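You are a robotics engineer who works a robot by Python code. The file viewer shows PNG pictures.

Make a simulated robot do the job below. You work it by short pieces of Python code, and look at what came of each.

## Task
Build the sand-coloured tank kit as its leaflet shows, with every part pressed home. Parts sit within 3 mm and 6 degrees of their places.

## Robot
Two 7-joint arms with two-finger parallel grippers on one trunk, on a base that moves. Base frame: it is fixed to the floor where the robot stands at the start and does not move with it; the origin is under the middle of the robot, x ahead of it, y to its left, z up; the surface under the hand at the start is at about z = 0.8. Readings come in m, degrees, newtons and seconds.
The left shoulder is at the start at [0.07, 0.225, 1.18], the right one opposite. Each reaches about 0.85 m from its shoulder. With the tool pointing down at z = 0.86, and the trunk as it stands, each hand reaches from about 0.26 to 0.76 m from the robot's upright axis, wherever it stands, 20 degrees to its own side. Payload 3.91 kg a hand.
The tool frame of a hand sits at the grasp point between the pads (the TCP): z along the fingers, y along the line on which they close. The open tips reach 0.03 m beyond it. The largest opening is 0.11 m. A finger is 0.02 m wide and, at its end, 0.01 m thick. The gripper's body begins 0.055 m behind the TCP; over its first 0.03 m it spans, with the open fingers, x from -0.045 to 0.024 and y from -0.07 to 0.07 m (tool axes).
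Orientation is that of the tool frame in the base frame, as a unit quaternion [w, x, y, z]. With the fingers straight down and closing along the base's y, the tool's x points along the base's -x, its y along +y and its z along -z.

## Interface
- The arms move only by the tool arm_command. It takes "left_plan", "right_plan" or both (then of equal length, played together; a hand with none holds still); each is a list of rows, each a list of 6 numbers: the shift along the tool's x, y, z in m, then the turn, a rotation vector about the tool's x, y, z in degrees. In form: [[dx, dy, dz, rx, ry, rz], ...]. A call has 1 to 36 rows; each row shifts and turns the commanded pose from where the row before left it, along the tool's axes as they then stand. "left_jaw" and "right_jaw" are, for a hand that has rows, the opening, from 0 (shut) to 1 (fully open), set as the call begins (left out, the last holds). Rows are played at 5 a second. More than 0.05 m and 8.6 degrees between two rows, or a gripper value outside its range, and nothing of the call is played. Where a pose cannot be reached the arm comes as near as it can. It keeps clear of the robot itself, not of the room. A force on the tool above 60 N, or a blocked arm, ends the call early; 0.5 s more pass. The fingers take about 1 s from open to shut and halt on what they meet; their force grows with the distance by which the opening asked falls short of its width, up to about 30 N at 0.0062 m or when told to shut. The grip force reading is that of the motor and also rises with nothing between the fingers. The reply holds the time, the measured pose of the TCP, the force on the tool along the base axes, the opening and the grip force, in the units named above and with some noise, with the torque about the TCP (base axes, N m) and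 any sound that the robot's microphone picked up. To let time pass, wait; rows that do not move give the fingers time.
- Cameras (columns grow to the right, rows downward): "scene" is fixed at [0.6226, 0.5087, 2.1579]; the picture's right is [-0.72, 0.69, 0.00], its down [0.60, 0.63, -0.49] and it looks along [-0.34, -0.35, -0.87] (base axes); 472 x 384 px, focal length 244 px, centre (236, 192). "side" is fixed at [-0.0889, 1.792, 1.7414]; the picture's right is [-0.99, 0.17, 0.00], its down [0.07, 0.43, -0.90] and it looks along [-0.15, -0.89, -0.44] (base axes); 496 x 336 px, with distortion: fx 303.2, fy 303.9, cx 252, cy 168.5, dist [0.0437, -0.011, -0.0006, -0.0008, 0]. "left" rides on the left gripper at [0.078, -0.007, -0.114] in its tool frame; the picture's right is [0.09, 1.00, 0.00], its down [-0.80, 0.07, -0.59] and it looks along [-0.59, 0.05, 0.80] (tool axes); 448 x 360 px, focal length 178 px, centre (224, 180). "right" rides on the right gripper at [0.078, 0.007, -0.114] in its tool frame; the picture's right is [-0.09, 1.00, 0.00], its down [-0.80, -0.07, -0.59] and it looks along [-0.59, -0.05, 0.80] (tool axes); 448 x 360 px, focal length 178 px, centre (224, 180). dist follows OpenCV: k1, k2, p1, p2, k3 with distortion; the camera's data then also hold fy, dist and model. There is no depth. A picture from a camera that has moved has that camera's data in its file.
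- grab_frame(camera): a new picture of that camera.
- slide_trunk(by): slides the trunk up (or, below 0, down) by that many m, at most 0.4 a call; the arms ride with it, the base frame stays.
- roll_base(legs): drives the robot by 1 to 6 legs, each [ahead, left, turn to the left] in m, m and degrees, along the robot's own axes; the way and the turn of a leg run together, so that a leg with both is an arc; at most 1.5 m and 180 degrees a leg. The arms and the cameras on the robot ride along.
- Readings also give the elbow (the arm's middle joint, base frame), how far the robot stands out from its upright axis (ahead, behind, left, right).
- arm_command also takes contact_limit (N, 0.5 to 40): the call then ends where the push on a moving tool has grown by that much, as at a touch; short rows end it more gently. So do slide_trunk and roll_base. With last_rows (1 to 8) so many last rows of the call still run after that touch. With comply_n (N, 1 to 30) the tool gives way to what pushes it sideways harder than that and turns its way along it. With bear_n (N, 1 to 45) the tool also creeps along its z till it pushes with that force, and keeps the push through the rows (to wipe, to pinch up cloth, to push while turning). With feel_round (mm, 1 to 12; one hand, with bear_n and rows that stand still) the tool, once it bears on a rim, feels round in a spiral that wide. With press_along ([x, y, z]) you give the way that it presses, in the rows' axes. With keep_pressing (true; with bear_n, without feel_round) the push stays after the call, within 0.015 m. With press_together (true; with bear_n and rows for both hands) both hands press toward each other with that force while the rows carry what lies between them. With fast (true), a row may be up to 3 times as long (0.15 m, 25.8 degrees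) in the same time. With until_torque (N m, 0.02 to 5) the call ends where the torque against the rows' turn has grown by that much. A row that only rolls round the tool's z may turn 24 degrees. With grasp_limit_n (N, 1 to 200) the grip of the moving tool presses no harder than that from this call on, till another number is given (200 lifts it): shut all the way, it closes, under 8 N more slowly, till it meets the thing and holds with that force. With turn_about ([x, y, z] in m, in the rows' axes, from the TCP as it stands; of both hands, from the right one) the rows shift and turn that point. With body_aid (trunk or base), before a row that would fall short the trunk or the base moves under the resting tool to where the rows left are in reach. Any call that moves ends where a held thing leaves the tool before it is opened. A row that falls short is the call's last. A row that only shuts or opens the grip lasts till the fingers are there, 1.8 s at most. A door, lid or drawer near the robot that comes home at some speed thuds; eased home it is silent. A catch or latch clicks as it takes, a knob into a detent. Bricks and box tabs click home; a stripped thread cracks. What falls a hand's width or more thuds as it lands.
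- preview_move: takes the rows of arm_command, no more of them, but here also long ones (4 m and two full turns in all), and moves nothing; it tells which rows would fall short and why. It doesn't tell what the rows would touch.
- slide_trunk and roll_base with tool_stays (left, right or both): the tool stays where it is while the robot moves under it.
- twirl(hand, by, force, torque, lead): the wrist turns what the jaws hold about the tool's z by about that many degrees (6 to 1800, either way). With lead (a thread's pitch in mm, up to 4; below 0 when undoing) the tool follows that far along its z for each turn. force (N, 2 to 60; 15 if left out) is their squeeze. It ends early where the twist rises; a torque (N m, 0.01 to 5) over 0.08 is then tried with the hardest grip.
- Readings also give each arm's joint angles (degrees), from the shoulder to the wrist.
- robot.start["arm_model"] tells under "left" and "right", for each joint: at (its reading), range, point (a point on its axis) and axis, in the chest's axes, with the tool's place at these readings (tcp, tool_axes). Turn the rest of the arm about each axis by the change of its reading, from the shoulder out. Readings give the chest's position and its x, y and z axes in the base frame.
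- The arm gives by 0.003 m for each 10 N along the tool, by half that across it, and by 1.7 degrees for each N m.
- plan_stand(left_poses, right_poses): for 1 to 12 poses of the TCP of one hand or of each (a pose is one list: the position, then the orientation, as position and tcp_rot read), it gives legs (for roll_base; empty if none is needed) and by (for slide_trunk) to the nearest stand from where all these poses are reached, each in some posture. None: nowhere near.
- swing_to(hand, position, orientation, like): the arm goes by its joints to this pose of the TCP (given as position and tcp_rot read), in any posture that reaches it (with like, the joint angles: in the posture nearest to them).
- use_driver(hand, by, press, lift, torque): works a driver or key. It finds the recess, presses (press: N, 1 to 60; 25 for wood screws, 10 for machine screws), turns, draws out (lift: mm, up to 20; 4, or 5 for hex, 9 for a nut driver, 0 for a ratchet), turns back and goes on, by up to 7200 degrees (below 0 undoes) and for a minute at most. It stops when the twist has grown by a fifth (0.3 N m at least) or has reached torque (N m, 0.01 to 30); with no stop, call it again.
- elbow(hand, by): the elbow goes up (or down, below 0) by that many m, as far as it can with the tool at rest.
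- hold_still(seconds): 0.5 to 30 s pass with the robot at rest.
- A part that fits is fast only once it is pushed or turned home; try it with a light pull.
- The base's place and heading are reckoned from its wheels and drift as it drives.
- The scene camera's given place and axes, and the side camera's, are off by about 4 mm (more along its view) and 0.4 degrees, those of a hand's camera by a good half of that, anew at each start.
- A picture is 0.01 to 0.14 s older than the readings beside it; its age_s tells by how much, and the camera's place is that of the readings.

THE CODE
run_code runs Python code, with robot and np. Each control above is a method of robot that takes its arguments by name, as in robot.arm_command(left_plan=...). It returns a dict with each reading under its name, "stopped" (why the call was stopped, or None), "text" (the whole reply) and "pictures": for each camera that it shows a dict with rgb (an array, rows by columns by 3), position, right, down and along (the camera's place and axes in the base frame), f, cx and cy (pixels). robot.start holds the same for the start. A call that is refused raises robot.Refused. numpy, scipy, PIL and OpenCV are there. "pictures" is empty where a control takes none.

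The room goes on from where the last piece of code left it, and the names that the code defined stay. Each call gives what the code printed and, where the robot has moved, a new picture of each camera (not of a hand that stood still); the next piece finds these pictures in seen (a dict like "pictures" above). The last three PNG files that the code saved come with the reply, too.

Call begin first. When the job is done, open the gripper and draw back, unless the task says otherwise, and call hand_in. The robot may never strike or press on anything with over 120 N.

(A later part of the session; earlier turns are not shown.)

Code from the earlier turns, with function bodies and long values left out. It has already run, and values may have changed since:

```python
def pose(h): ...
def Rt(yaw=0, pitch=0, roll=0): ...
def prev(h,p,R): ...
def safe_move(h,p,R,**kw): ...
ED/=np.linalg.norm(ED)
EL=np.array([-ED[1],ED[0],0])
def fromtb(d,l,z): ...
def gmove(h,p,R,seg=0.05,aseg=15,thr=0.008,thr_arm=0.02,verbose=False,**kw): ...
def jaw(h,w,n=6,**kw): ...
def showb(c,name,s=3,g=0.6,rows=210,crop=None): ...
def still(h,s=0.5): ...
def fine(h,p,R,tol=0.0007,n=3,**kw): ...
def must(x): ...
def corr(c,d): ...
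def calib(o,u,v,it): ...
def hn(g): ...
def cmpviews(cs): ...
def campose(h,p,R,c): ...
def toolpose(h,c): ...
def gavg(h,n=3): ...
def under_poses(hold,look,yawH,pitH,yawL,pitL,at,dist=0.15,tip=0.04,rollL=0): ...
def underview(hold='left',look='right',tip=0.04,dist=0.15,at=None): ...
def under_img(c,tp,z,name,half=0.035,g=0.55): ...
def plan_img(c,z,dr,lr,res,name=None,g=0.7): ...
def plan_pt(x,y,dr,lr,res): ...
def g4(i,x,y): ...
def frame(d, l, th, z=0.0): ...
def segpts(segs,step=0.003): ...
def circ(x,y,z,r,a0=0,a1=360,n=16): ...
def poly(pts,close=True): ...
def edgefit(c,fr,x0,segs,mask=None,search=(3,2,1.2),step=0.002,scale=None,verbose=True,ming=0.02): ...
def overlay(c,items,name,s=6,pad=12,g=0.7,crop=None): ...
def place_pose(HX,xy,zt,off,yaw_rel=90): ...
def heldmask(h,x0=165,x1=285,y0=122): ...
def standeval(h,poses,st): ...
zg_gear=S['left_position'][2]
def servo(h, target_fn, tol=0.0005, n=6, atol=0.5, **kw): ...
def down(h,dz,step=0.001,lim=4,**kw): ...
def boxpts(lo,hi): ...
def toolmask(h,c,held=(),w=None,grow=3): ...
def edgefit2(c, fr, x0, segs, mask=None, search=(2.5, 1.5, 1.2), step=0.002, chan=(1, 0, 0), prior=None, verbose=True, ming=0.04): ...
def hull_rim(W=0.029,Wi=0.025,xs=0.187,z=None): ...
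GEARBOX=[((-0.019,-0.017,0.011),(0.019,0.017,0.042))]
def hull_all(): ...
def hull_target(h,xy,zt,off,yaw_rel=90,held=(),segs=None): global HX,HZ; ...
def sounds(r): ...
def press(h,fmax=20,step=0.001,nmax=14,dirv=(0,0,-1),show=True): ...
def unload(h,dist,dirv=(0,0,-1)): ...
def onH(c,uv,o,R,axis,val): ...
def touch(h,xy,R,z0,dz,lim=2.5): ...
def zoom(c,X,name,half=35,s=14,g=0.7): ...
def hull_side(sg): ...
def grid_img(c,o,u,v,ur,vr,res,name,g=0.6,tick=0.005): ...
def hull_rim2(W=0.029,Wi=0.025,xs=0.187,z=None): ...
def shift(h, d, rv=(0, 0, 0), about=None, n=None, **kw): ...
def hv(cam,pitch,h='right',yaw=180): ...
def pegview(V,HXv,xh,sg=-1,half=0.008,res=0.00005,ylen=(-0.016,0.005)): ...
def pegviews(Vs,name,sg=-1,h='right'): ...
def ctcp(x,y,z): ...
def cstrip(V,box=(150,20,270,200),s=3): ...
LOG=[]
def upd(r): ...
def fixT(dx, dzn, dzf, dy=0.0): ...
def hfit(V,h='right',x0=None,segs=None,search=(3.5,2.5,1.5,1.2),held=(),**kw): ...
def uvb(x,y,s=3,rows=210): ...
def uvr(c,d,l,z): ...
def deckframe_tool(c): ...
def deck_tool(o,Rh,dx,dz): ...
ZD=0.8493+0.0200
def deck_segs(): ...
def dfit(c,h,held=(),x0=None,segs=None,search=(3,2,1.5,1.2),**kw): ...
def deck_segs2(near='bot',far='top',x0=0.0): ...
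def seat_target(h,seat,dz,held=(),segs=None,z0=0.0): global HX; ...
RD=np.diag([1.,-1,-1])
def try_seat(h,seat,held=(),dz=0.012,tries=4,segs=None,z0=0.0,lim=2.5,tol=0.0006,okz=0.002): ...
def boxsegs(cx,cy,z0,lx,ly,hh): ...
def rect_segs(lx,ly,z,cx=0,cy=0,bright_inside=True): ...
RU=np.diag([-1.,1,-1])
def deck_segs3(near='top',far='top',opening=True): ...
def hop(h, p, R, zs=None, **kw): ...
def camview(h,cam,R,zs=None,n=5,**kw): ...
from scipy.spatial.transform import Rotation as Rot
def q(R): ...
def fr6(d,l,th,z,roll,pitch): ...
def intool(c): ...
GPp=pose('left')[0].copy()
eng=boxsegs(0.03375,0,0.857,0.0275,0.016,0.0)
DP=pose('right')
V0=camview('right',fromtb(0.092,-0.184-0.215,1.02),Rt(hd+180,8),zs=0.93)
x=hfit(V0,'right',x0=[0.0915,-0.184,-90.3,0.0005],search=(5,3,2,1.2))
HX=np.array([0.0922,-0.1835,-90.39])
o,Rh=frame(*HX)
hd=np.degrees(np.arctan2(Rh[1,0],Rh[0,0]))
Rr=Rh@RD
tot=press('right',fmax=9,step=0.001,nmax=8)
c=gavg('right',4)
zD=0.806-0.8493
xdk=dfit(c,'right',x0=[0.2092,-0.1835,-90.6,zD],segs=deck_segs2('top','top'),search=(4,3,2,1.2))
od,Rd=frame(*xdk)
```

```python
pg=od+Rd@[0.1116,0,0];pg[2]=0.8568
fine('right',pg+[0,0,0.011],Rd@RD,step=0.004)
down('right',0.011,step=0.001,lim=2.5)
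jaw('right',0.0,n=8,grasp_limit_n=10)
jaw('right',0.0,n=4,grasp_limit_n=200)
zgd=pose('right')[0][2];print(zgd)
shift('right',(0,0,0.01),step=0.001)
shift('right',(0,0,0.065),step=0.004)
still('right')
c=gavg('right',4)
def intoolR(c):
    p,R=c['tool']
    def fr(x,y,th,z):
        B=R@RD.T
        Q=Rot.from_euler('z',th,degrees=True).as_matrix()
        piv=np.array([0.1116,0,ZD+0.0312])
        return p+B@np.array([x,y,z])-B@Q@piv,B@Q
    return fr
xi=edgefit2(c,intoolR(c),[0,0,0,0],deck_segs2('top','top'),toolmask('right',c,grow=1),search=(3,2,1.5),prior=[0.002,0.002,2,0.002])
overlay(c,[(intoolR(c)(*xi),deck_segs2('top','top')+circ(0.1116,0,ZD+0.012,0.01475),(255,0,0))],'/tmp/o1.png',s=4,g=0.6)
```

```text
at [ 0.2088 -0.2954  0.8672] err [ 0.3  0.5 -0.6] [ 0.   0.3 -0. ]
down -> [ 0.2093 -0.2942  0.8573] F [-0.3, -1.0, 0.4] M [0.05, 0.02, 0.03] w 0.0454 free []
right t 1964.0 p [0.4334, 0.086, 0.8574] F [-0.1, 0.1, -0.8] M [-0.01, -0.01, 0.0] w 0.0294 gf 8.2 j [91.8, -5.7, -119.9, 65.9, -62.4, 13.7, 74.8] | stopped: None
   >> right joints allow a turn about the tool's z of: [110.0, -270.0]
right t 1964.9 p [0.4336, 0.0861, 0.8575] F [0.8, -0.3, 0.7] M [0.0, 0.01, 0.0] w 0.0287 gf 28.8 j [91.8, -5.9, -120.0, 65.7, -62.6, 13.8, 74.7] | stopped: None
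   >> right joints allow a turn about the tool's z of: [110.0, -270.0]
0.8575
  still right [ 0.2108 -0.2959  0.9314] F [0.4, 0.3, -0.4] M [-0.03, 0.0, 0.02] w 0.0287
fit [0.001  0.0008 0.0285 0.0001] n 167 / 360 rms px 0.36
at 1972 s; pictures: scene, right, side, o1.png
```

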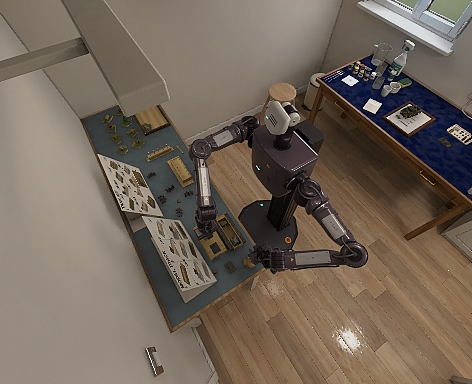

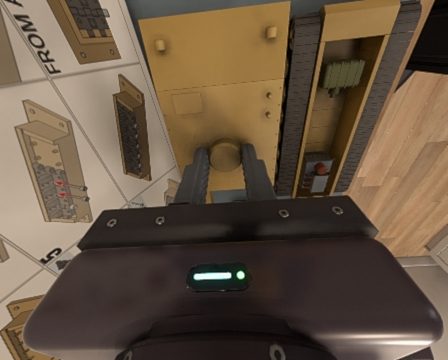

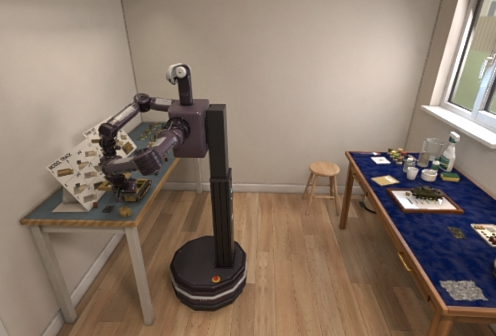

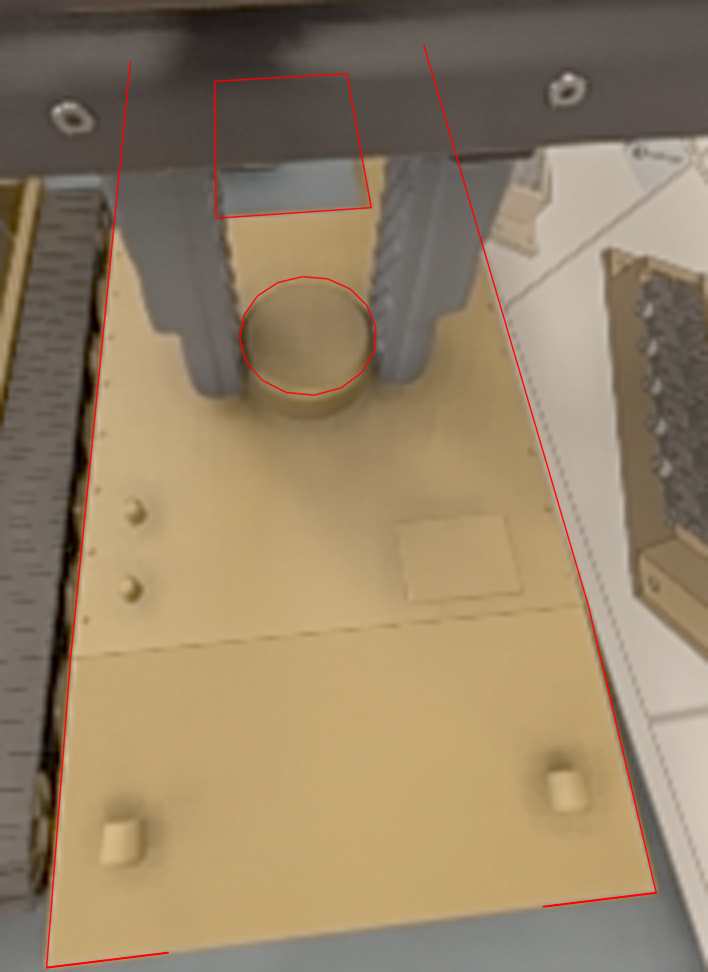

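```python
Rr=Rh@RD
PD=o+Rh@[0.1116-0.001,-0.0008,0.9008]
must(safe_move('right',PD+[0,0,0.032],Rr,quiet=True,step=0.008,contact_limit=4))
must(safe_move('right',PD+[0,0,0.012],Rr,quiet=True,step=0.003,contact_limit=2.5))
fine('right',PD+[0,0,0.012],Rr,contact_limit=2.5)
jaw('left',0.08)
Rl=Rt(hd,15)
must(gmove('left',o+Rh@[-0.05,0,0.92],Rl))
must(gmove('left',o+Rh@[-0.038,0,0.885],Rl,contact_limit=3,step=0.01))
upd(robot.hold_still(seconds=0.5))
c=gavg('left',4);showb(c,'/tmp/b1.png')
```

```text
at [ 0.0905 -0.2953  0.9132] err [-0.4 -1.1  0.4] [-0.1 -0.1 -0.2]
left t 1982.6 p [0.3139, 0.309, 0.9127] F [-0.3, -0.6, 0.2] M [0.04, 0.0, -0.04] w 0.0801 gf 0.1 j [91.2, 89.0, -114.8, 123.5, -50.3, 17.2, 33.7] | stopped: None
   >> left joints allow a turn about the tool's z of: [200.0, -130.0]
[ 0.0936 -0.1346  0.9213] [95.2, 66.8, -109.7, 122.0, -64.1, 2.8, 53.7] {'h0': 0.156, 'h1': 0.195, 'h2': 0.233, 'wrist': 0.241} elbow [-0.0809  0.1474  1.2489] F [-0.5, 0.3, 0.2]
[ 0.09   -0.144   0.8826] [91.3, 63.4, -113.2, 119.3, -58.2, -1.0, 52.8] {'h0': 0.142, 'h1': 0.178, 'h2': 0.216, 'wrist': 0.224} elbow [-0.0707  0.1395  1.2396] F [0.4, 0.4, -1.1]
at 1987 s; pictures: scene, right, left, side, b1.png
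```

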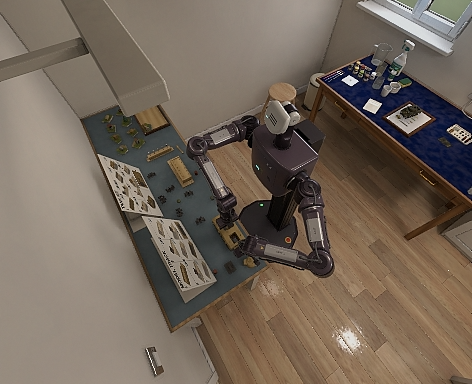

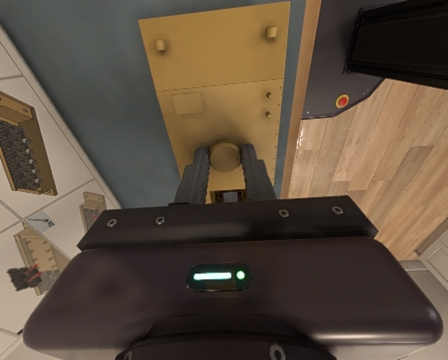

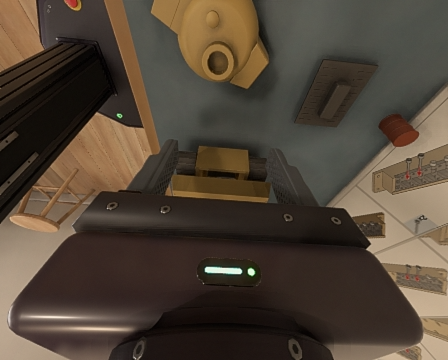

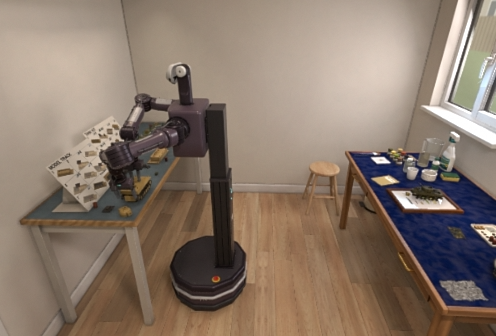

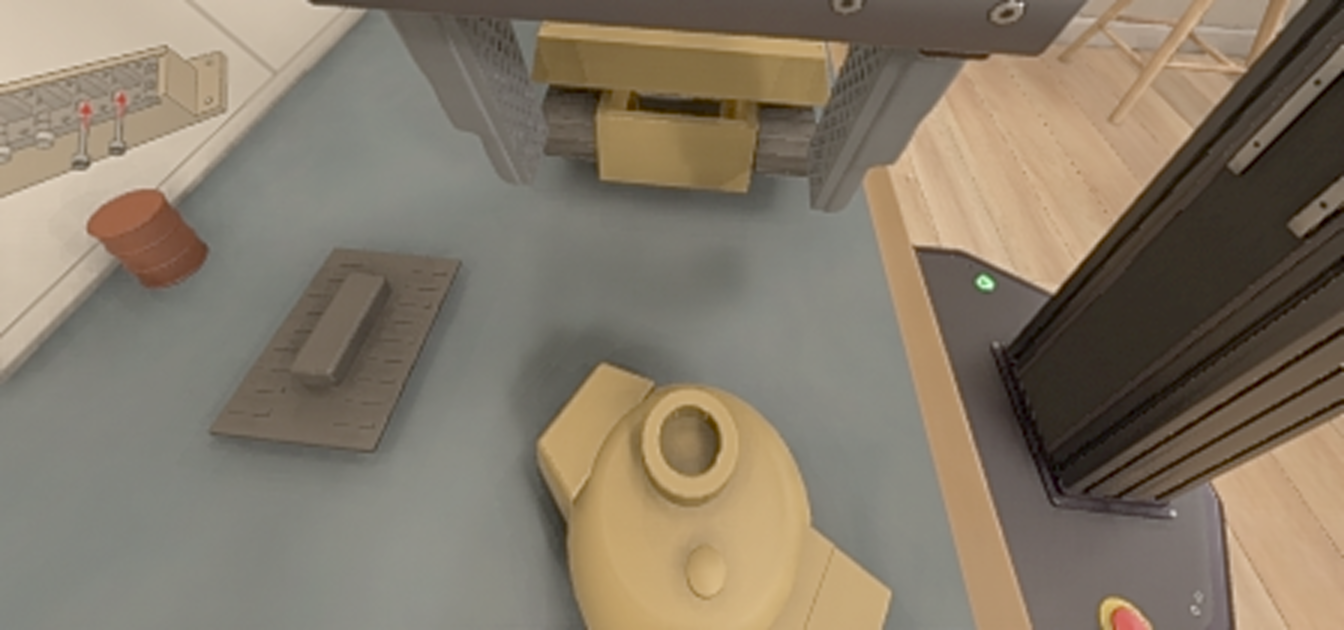

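```python
grid_img(c,o+[0,0,0.8493],-Rh[:,1],np.array([0,0,1.]),(-0.06,0.06),(-0.04,0.04),0.0001,'/tmp/g1.png')
print(Rh.T@(c['position']-o))
Rl=Rt(hd,0)
must(gmove('left',o+Rh@[-0.038,0,0.935],Rt(hd,8),contact_limit=3,step=0.01))
print(prev('left',o+Rh@[0.02,0,0.935],Rt(hd,8))['text'])
must(gmove('left',o+Rh@[-0.005,0,0.935],Rt(hd,8),contact_limit=3,step=0.01))
upd(robot.hold_still(seconds=0.5))
c2=gavg('left',4)
print(Rh.T@(c2['position']-o), pose('right')[0][2]-0.9008)
grid_img(c2,o+[0,0,0.8493],-Rh[:,1],np.array([0,0,1.]),(-0.06,0.06),(-0.04,0.04),0.0001,'/tmp/g2.png')
```

```text
[-0.1443 -0.0061  0.9761]
[ 0.0924 -0.1456  0.9339] [97.9, 59.6, -109.0, 123.1, -70.7, 0.3, 62.4] {'h0': 0.162, 'h1': 0.204, 'h2': 0.238, 'wrist': 0.248} elbow [-0.0533  0.13    1.2603] F [-0.5, 0.3, 1.0]
every row is in reach
[ 0.0935 -0.179   0.9338] [96.7, 53.0, -108.4, 122.4, -69.6, -0.6, 68.0] {'h0': 0.159, 'h1': 0.2, 'h2': 0.235, 'wrist': 0.244} elbow [-0.0265  0.1066  1.2653] F [0.3, -0.7, 0.2]
[-0.0957 -0.0041  1.0391] 0.011299999999999977
at 1992 s; pictures: scene, left, side, g1.png, g2.png
```

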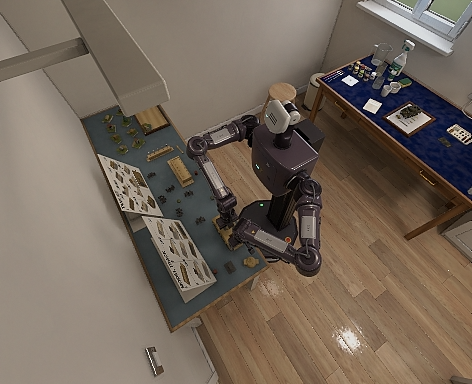

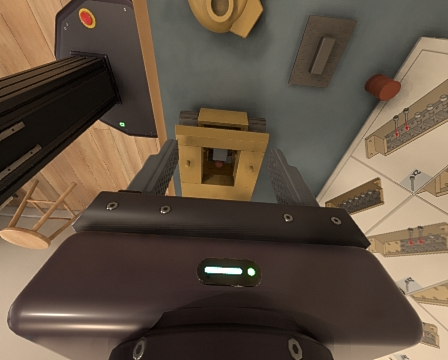

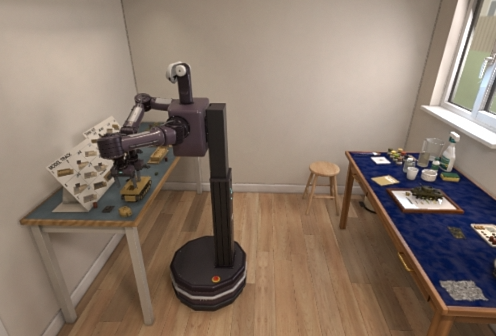

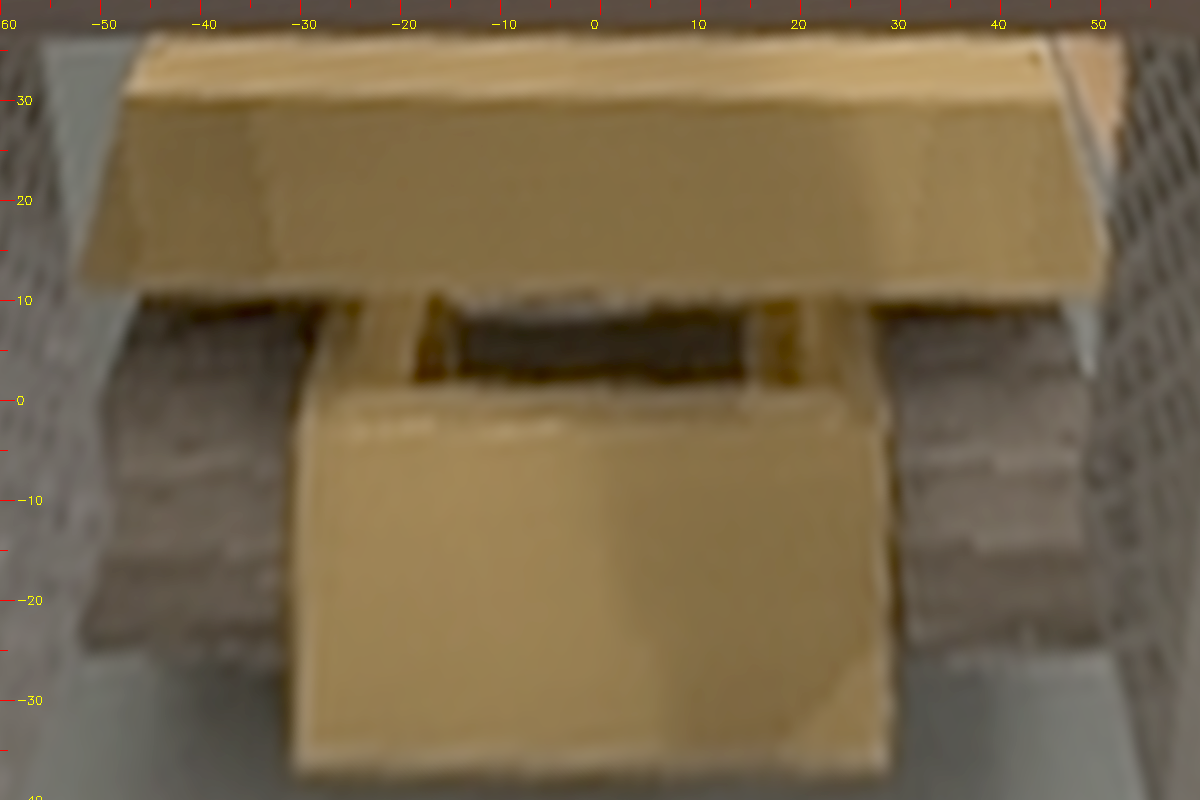

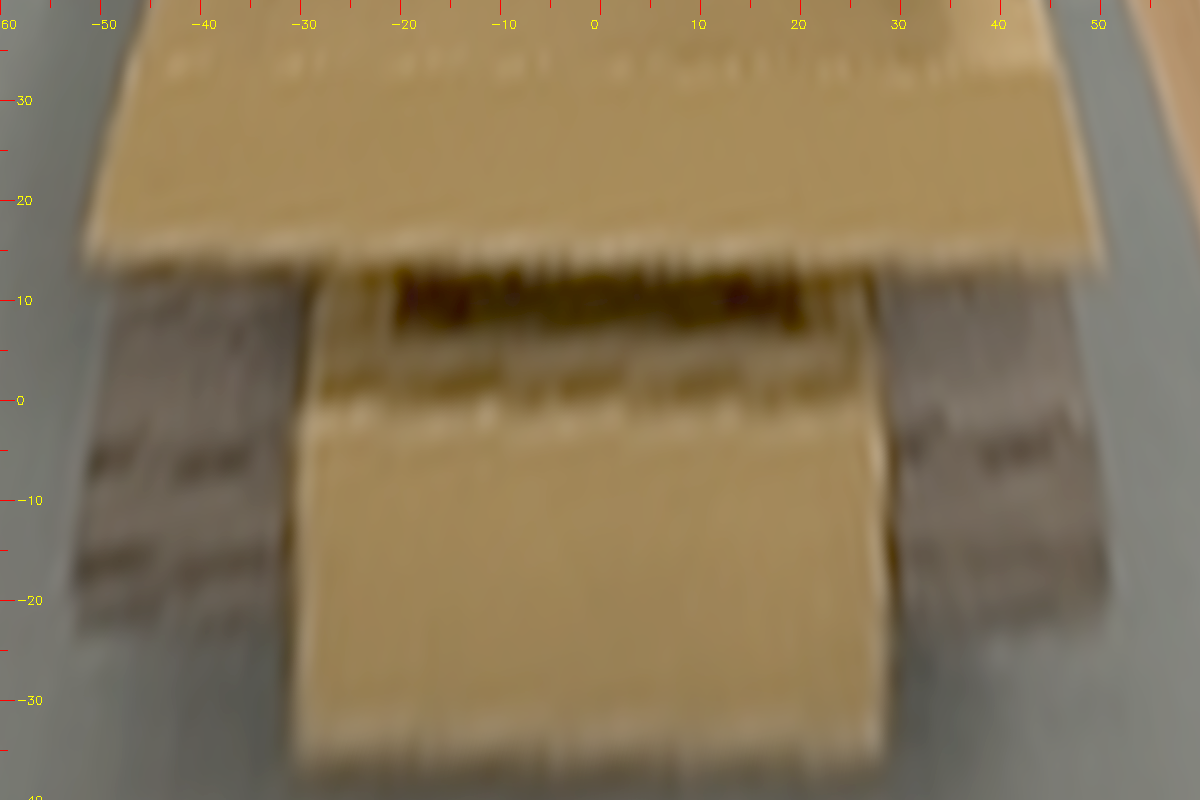

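```python
p0=pose('right')[0]
shift('right',-Rh[:,0]*0.0013+Rh[:,1]*0.0003,step=0.0007)
print(Rh.T@(pose('right')[0]-p0)*1000)
n0=len(LOG)
down('right',0.013,step=0.0007,lim=2.5)
print(Rh.T@(pose('right')[0]-PD)*1000)
c2=gavg('left',3)
grid_img(c2,o+[0,0,0.8493],-Rh[:,1],np.array([0,0,1.]),(-0.06,0.06),(-0.04,0.04),0.0001,'/tmp/g2.png')
```

```text
[-3.8048  1.0067  0.3   ]
   **  heard: snap t 1997.1
down -> [ 0.0917 -0.2924  0.9013] F [0.0, -0.8, -0.6] M [0.12, 0.07, 0.02] w 0.0287 STOP []
[-1.6613  1.0863  0.5   ]
at 1997 s; pictures: scene, right, side, g2.png
```

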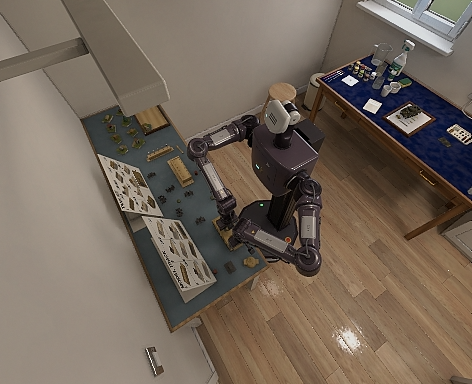

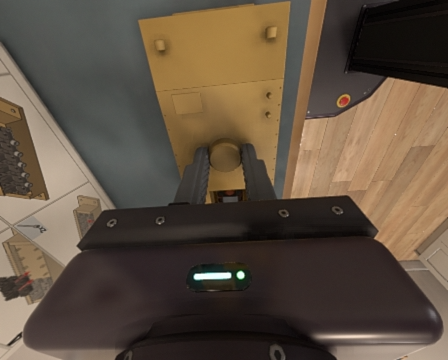

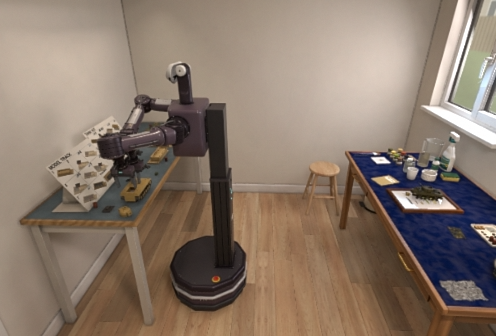

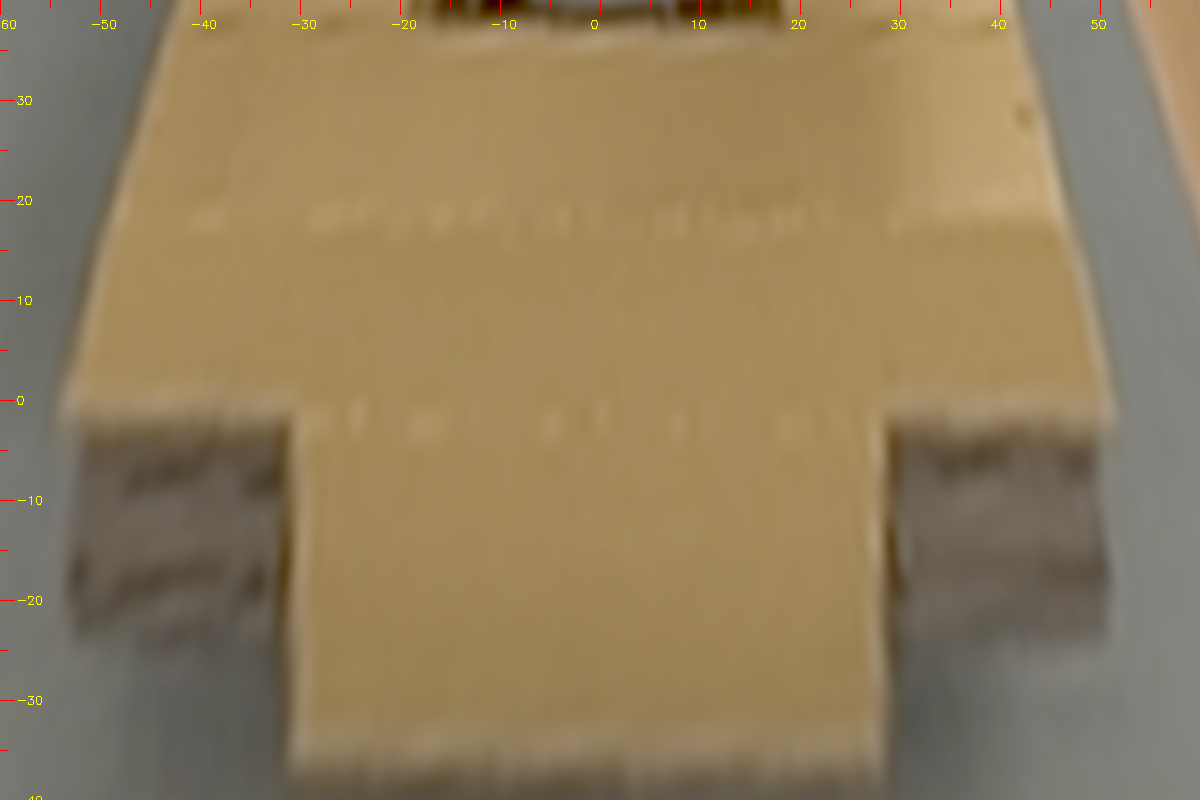

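```python
tot=press('right',fmax=7,step=0.001,nmax=5)
unload('right',tot)
jaw('right',0.046)
must(gmove('left',o+Rh@[-0.06,0,0.99],Rt(hd,0),step=0.02))
shift('right',(0,0,0.03),step=0.003)
hop('right',o+Rh@[0.15,0,0.95],Rr,zs=0.95)
upd(robot.hold_still(seconds=0.5))
c=gavg('right',4)
x=dfit(c,'right',segs=deck_segs2('top','top'),search=(4,3,2,1.2));HX=x[:3].copy()
jaw('right',0.03)
hop('right',fromtb(0.06,-0.539,0.865),Rt(78,0),zs=0.965)
upd(robot.hold_still(seconds=0.5))
c=gavg('right',4)
grid_img(c,fromtb(0.06,-0.539,0.815),ED,EL,(-0.03,0.03),(-0.03,0.03),0.0001,'/tmp/g1.png')
```

```text
[ 0.0918 -0.2925  0.9012] F [-0.2, 0.0, 4.1] M [0.08, 0.09, 0.02] w 0.0287 []
   [ 0.0918 -0.2925  0.9012] F [0.6, 1.0, 4.5] M [0.1, 0.13, 0.04] w 0.0287 []
   [ 0.0917 -0.2926  0.9012] F [1.3, -0.2, 8.9] M [0.04, 0.14, -0.01] w 0.0287 []
  unloaded [ 0.0917 -0.2929  0.9012] F [0.6, 1.4, 1.4] []
right t 2002.8 p [0.3189, 0.1135, 0.9005] F [1.1, 0.8, -0.5] M [0.02, -0.04, -0.01] w 0.0455 gf 0.1 j [96.8, 1.0, -112.4, 96.4, -67.1, 4.3, 95.1] | stopped: None
   >> right joints allow a turn about the tool's z of: [80.0, -200.0]
[ 0.0926 -0.1231  0.9914] [116.1, 55.5, -118.4, 126.0, -76.3, 7.8, 67.9] {'h0': 0.192, 'h1': 0.232, 'h2': 0.265, 'wrist': 0.278} elbow [-0.0498  0.117   1.3197] F [0.1, -0.8, -0.1]
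fit [  0.0907  -0.1814 -90.5087   0.0003] n 158 / 360 rms px 0.13
right t 2010.8 p [0.31, 0.0734, 0.9506] F [0.7, -0.3, 0.2] M [0.01, -0.01, 0.01] w 0.0295 gf 0.0 j [103.0, 10.1, -109.9, 106.5, -69.5, 6.9, 95.2] | stopped: None
   >> right joints allow a turn about the tool's z of: [80.0, -270.0]
at 2019 s; pictures: scene, right, left, side, g1.png
```

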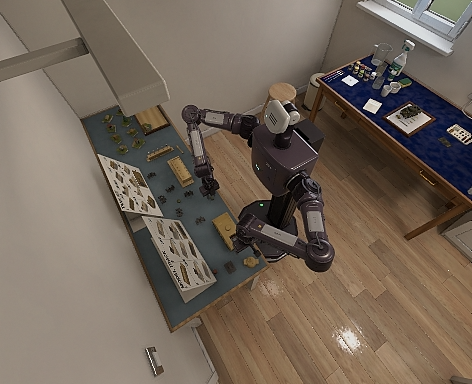

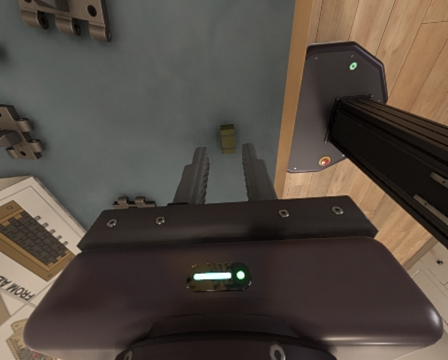

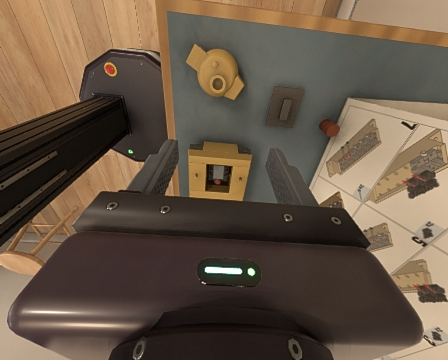

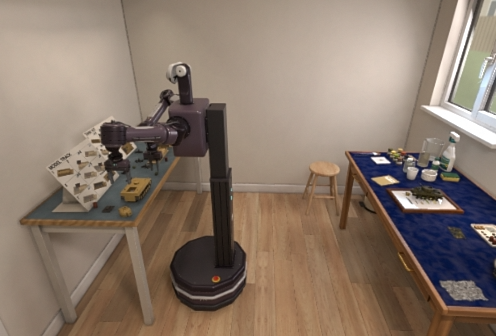

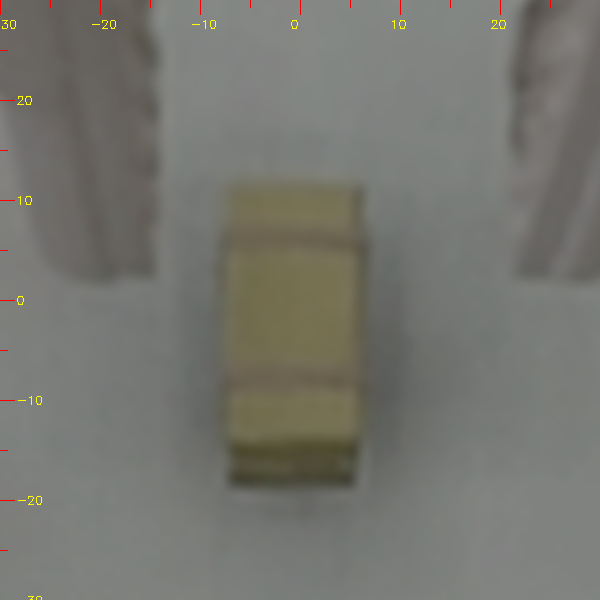

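```python
Rb=Rt(78,0)
fine('right',fromtb(0.0594,-0.540,0.848),Rb,step=0.005)
down('right',0.0138,step=0.001,lim=2.5)
jaw('right',0.0,n=8,grasp_limit_n=15)
zgb=pose('right')[0][2];print(zgb)
shift('right',(0,0,0.03),step=0.003)
upd(robot.hold_still(seconds=0.5))
c=gavg('right',5)
p,R=c['tool']
grid_img(c,p+R[:,2]*(zgb-0.815),R[:,0],R[:,1],(-0.025,0.025),(-0.02,0.02),0.00005,'/tmp/g1.png',g=0.5)
```

```text
at [ 0.0607 -0.5409  0.8493] err [ 1.  -1.2  1.3] [-0.4 -0.  -0.5]
down -> [ 0.0597 -0.5414  0.8345] F [0.0, 0.6, -0.4] M [0.02, -0.03, 0.02] w 0.0295 free []
right t 2027.2 p [0.2357, -0.1264, 0.8357] F [-0.5, -0.7, -0.6] M [0.03, 0.02, -0.02] w 0.0137 gf 12.9 j [93.3, 47.5, -125.9, 118.8, -58.8, -13.4, 66.7] | stopped: None
   >> right joints allow a turn about the tool's z of: [110.0, -240.0]
0.8357
at 2030 s; pictures: scene, right, side, g1.png
```

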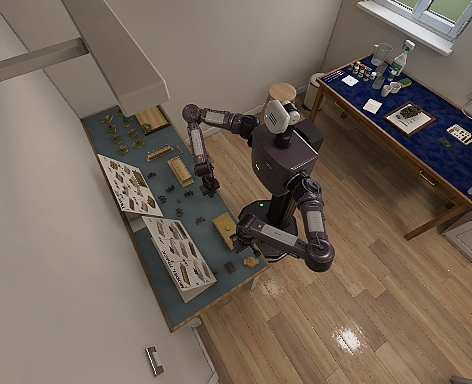

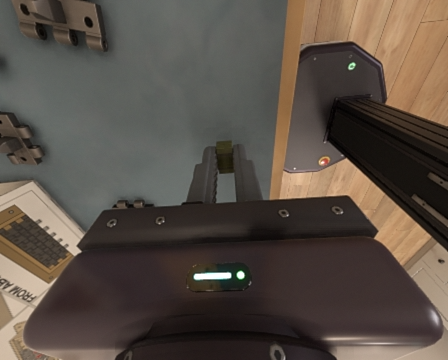

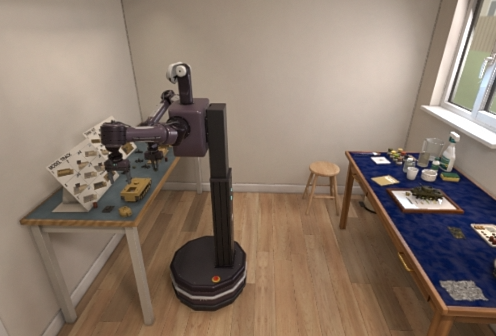

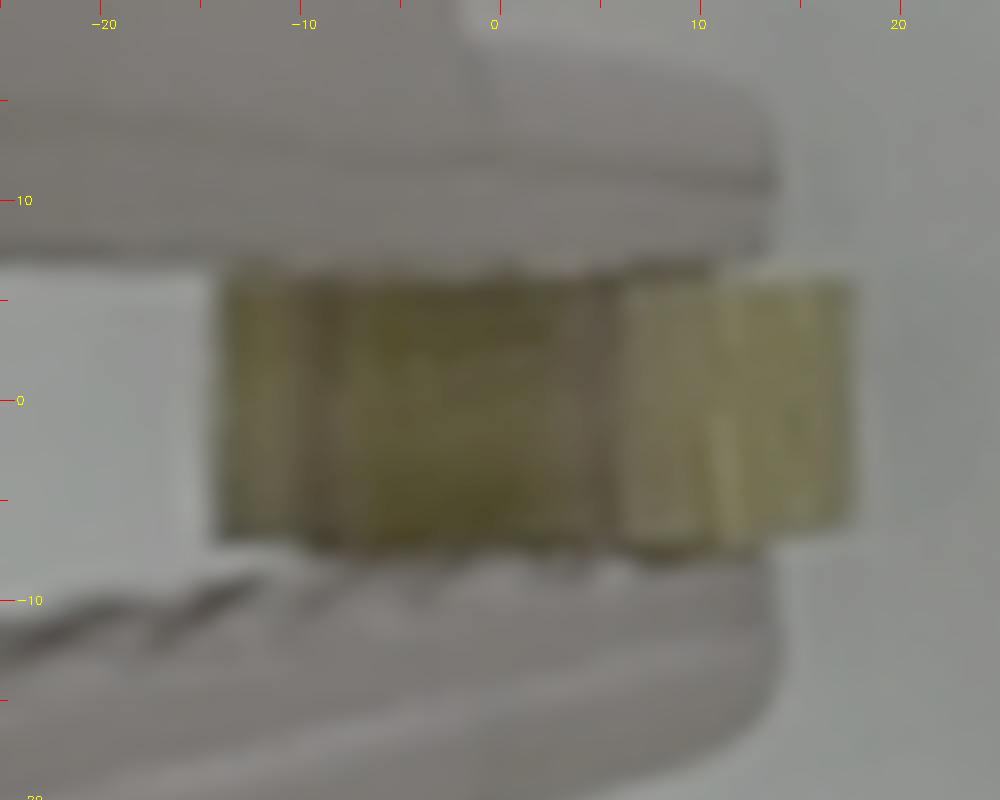

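```python
o,Rh=frame(*HX)
seatB=(np.array([0.1522,-0.0370,ZD+0.0355]),RD)
hb=[((-0.016,-0.008,0.019),(0.013,0.008,0.037))]
hop('right',o+Rh@seatB[0]+[0,0,0.014],Rh@RD,zs=0.96)
c,ok=servo('right',seat_target('right',seatB,0.012,hb,deck_segs2()),tol=0.0006,n=6,contact_limit=3)
pg=circ(0.1506-0.006,-0.0365,ZD,0.0018,n=8)+circ(0.1506+0.006,-0.0365,ZD,0.0018,n=8)
overlay(c,[(frame(*c['hx']),deck_segs2()+boxsegs(0.1506,-0.0365,ZD,0.0252,0.0138,0),(255,0,0))],'/tmp/o1.png',s=6,g=0.6,crop=(120,40,300,200))
```

```text
fit [  0.0909  -0.1794 -90.3884  -0.0009] n 148 / 358 rms px 0.15
   servo err mm [ 0.9 -0.7  1.7] deg [ 0.08 -0.14  0.06]
fit [  0.0923  -0.1797 -90.4858   0.0007] n 145 / 358 rms px 0.16
   servo err mm [-0.7 -1.  -0.4] deg [-0.52 -0.15 -0.46]
fit [  0.0924  -0.1805 -90.425   -0.0001] n 145 / 358 rms px 0.16
   servo err mm [-0.9 -0.3 -0.1] deg [-0.05  0.19  0.03]
fit [  0.0918  -0.1804 -90.4891  -0.0006] n 147 / 358 rms px 0.16
   servo err mm [ 0.6 -0.3 -0.7] deg [-0.12  0.1   0.07]
fit [  0.0904  -0.1796 -90.4137  -0.0011] n 147 / 358 rms px 0.17
   servo err mm [-0.1  0.5  0.2] deg [0.04 0.05 0.09]
at 2041 s; pictures: scene, right, side, o1.png
```

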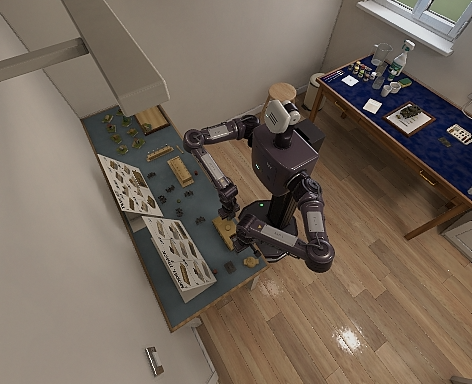

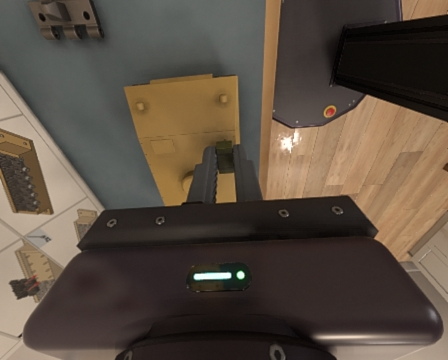

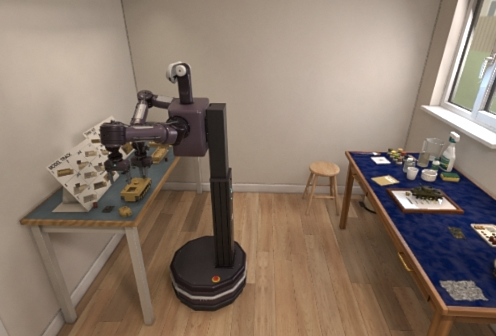

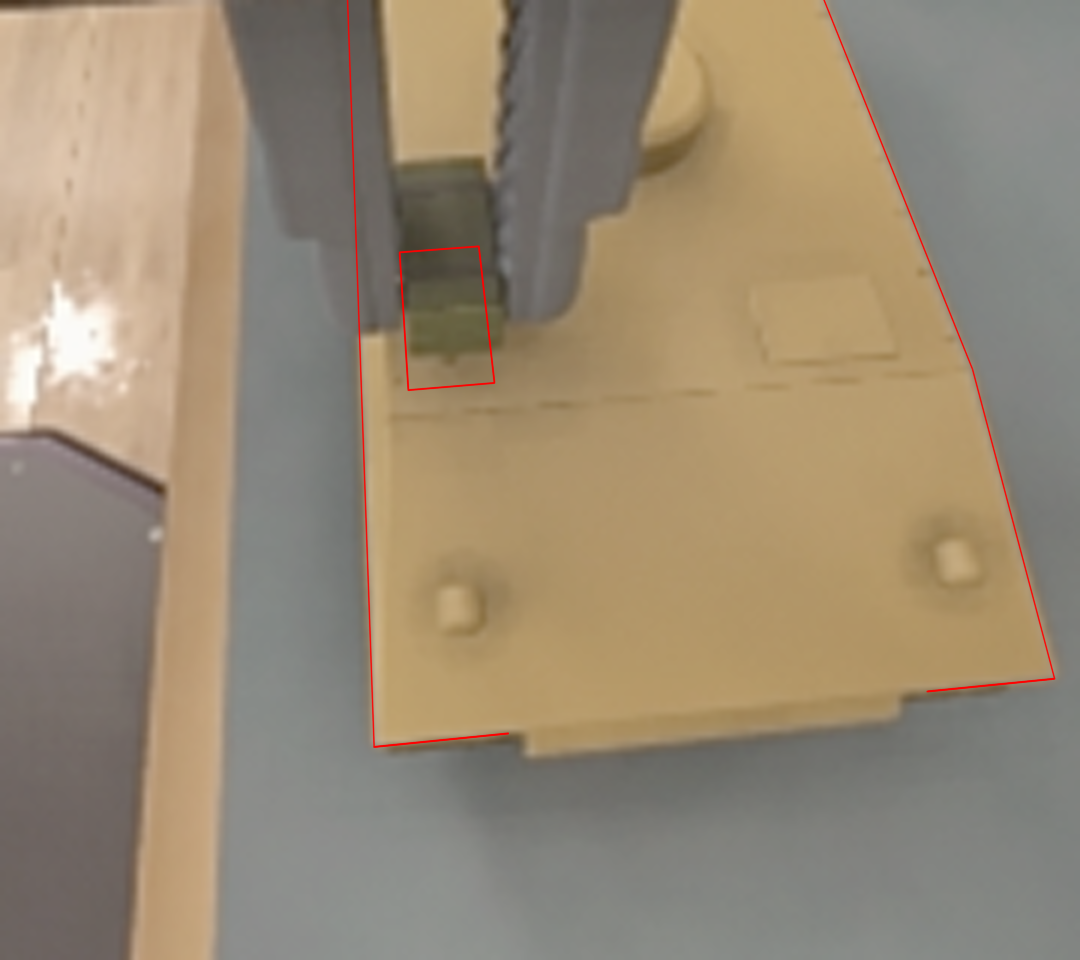

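```python
ok=try_seat('right',seatB,hb,dz=0.010,tries=4,segs=deck_segs2())
print(ok)
if ok:
    tot=press('right',fmax=6,step=0.0007,nmax=6)
    c=gavg('right');x=dfit(c,'right',hb,segs=deck_segs2());oo,R_=frame(*x)
    print('off seat',(R_.T@(c['tool'][0]-oo)-seatB[0])*1000, 'abs z',c['tool'][0][2]-seatB[0][2])
    unload('right',tot)
```

```text
fit [  0.0905  -0.1797 -90.4244  -0.0011] n 147 / 358 rms px 0.16
   servo err mm [-0.1  0.5  2.1] deg [0.03 0.05 0.09]
fit [  0.0922  -0.1799 -90.5292  -0.0001] n 145 / 358 rms px 0.16
   servo err mm [-0.4 -0.6  0.4] deg [-0.07  0.14  0.05]
fit [  0.0912  -0.1803 -90.5673  -0.0015] n 145 / 358 rms px 0.16
   servo err mm [0.8 0.7 0. ] deg [ 0.44 -0.44  0.07]
fit [  0.0919  -0.179  -90.4654  -0.    ] n 144 / 358 rms px 0.15
   servo err mm [-0.2  0.5 -0.9] deg [0.12 0.1  0.02]
down -> [ 0.0531 -0.3334  0.9089] F [0.4, -0.3, 1.0] M [-0.04, 0.0, 0.01] w 0.0137 STOP []
fit [  0.093   -0.1801 -90.4314  -0.0008] n 141 / 358 rms px 0.16
  -> off seat mm [0.8 0.5 5.1]
fit [  0.0912  -0.1797 -90.5081  -0.0006] n 144 / 358 rms px 0.15
   servo err mm [-1.4 -0.2  0.4] deg [0.17 0.02 0.06]
fit [  0.0922  -0.1807 -90.4443  -0.0001] n 144 / 358 rms px 0.15
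   servo err mm [ 0.  -0.1 -0.2] deg [0.19 0.04 0.1 ]
down -> [ 0.0539 -0.3338  0.9037] F [0.1, -0.1, -0.7] M [-0.01, 0.0, -0.01] w 0.0137 STOP []
fit [  0.0932  -0.1795 -90.4754  -0.0003] n 138 / 358 rms px 0.18
  -> off seat mm [-0.3 -0.  -0.9]
True
   [ 0.0535 -0.3334  0.9034] F [-0.7, -0.8, 2.5] M [0.01, -0.02, -0.01] w 0.0137 []
   [ 0.0533 -0.3327  0.9032] F [-0.3, -1.4, 2.6] M [-0.01, 0.03, -0.03] w 0.0137 []
   [ 0.0533 -0.3327  0.9032] F [-1.7, -2.3, 7.2] M [0.0, 0.02, 0.02] w 0.0137 []
fit [  0.0933  -0.1794 -90.4824  -0.0004] n 138 / 358 rms px 0.17
off seat [-0.7025 -0.4429 -1.0951] abs z -0.0014953897485342482
  unloaded [ 0.0537 -0.3326  0.9033] F [-0.7, -0.7, 1.3] []
at 2058 s; pictures: scene, right, side
```

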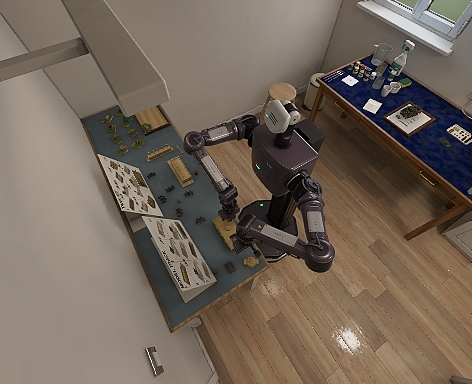

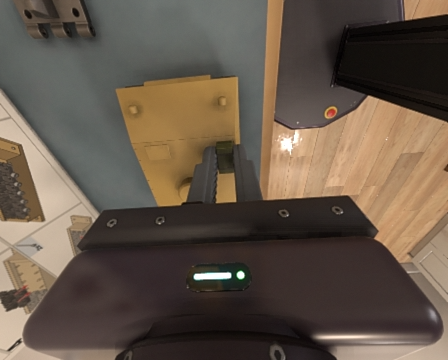

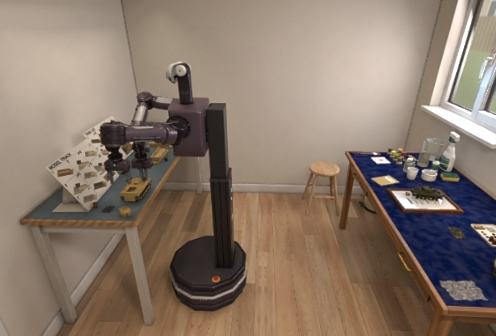

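```python
jaw('right',0.024)
shift('right',(0,0,0.025),step=0.002)
upd(robot.hold_still(seconds=0.5))
c=gavg('right',4);x=dfit(c,'right',segs=deck_segs2());HX=x[:3].copy()
overlay(c,[(frame(*x),boxsegs(0.1506,-0.0365,ZD,0.0252,0.0138,0.015),(255,0,0))],'/tmp/o1.png',s=14,g=0.6,pad=16)
hop('right',fromtb(0.09,-0.50,1.0),Rt(78,0),zs=0.98)
jaw('left',0.03)
hop('left',GPp+[0,0,0.024],Rt(-102,0),zs=0.98)
upd(robot.hold_still(seconds=0.5))
c=gavg('left',4)
gs=rect_segs(0.0595,0.047,0.8058,0,0,False)
xg=edgefit2(c,frame,[0.1885,-0.1145,-90.0],gs,toolmask('left',c,grow=1),search=(5,3,1.5),chan=(-1,0.5,0.5),ming=0.01)
overlay(c,[(frame(*xg),gs,(255,0,0))],'/tmp/o2.png',s=8,g=0.6,pad=16)
```

```text
right t 2059.7 p [0.2729, 0.0811, 0.9031] F [-0.1, 0.3, -0.3] M [-0.01, 0.01, 0.0] w 0.0238 gf 0.0 j [98.4, 7.9, -113.5, 109.9, -66.2, 0.0, 100.7] | stopped: None
   >> right joints allow a turn about the tool's z of: [70.0, -250.0]
fit [  0.0919  -0.1792 -90.4222  -0.0007] n 160 / 358 rms px 0.16
left t 2068.8 p [0.3547, 0.2776, 0.9899] F [0.5, -0.2, 0.6] M [0.0, 0.01, 0.01] w 0.0295 gf 0.1 j [116.1, 55.8, -118.4, 125.9, -76.5, 8.0, 67.6] | stopped: None
   >> left joints allow a turn about the tool's z of: [240.0, -100.0]
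fit [  0.1906  -0.1159 -90.6946] n 67 / 104 rms px 0.19
at 2076 s; pictures: scene, right, left, side, o1.png, o2.png
```

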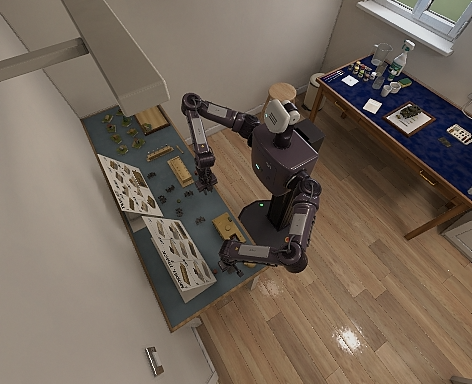

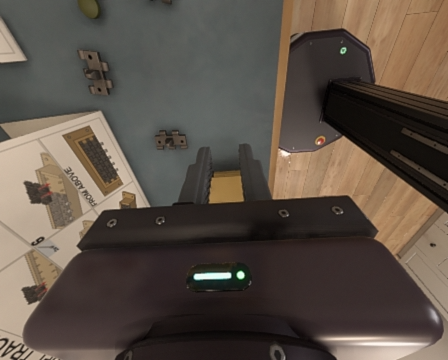

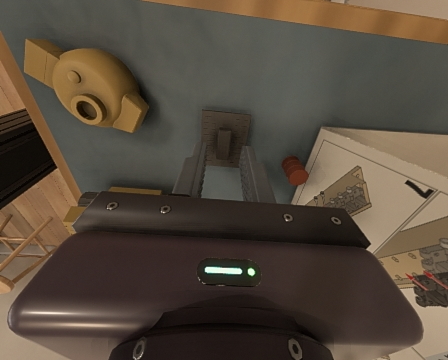

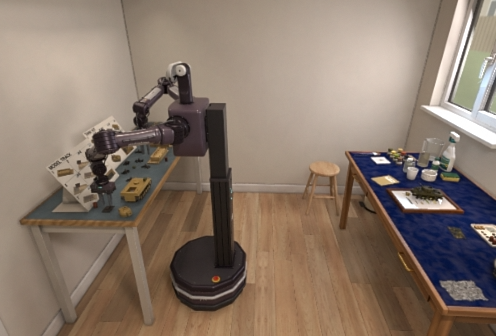

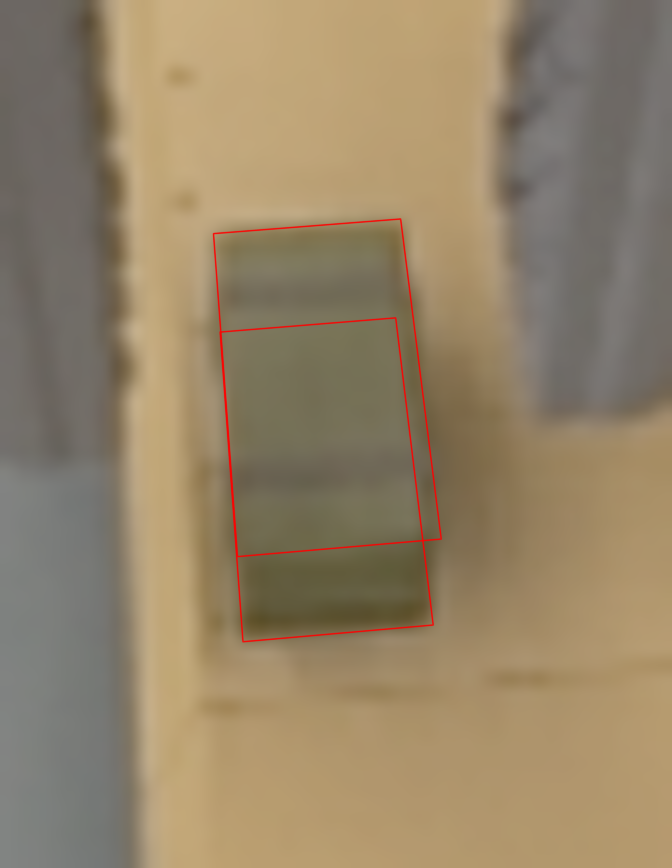

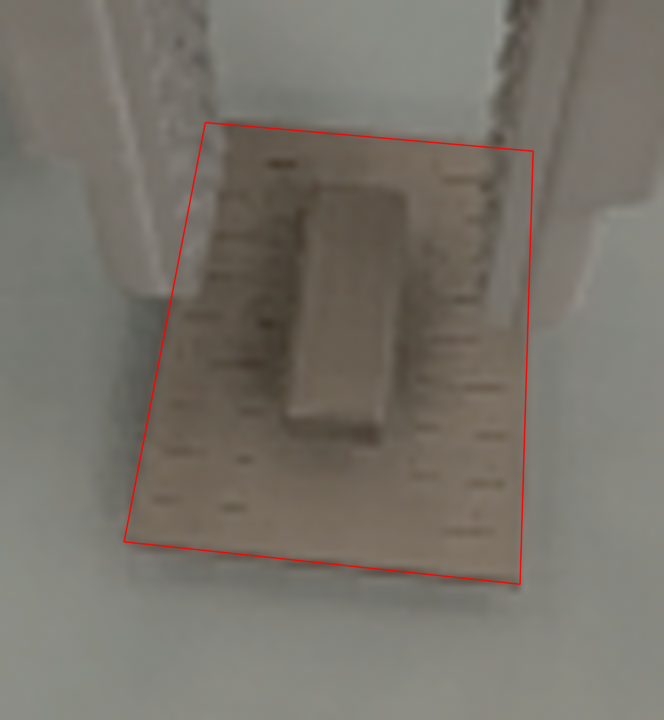

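```python
og,Rg_=frame(*xg)
fine('left',og+[0,0,0.850],Rg_@RU,step=0.004)
down('left',0.0124,step=0.001,lim=2.5)
jaw('left',0.0,n=8,grasp_limit_n=20)
zgg=pose('left')[0][2];print(zgg)
shift('left',(0,0,0.02),step=0.003)
upd(robot.hold_still(seconds=0.5))
c=gavg('left',5)
def intoolL(c,zt):
    p,R=c['tool']
    def fr(x,y,th):
        B=R@RU.T
        return p+B@np.array([x,y,-zt]),B@Rot.from_euler('z',th,degrees=True).as_matrix()
    return fr
gs0=rect_segs(0.0595,0.047,0,0,0,False)
xi=edgefit2(c,intoolL(c,zgg-0.8058),[0,0,0],gs0,toolmask('left',c,grow=1),search=(3,2,1.5),chan=(-1,0.5,0.5),ming=0.01)
overlay(c,[(intoolL(c,zgg-0.8058)(*xi),gs0,(255,0,0))],'/tmp/o2.png',s=8,g=0.6,pad=16)
```

```text
at [ 0.1907 -0.1139  0.8493] err [ 0.5  2.  -0.7] [-0.1  0.1  0.4]
down -> [ 0.1905 -0.1161  0.8376] F [0.5, -0.1, -1.0] M [-0.02, 0.02, 0.02] w 0.0295 free []
left t 2083.6 p [0.4523, 0.2646, 0.8376] F [0.5, 0.3, 0.6] M [-0.01, -0.02, -0.01] w 0.0119 gf 16.2 j [94.8, 40.2, -125.4, 93.2, -57.5, 2.0, 52.5] | stopped: None
   >> left joints allow a turn about the tool's z of: [230.0, -130.0]
0.8376
fit [-0.0005  0.0011  0.7769] n 58 / 104 rms px 0.21
at 2086 s; pictures: scene, left, side, o2.png
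```

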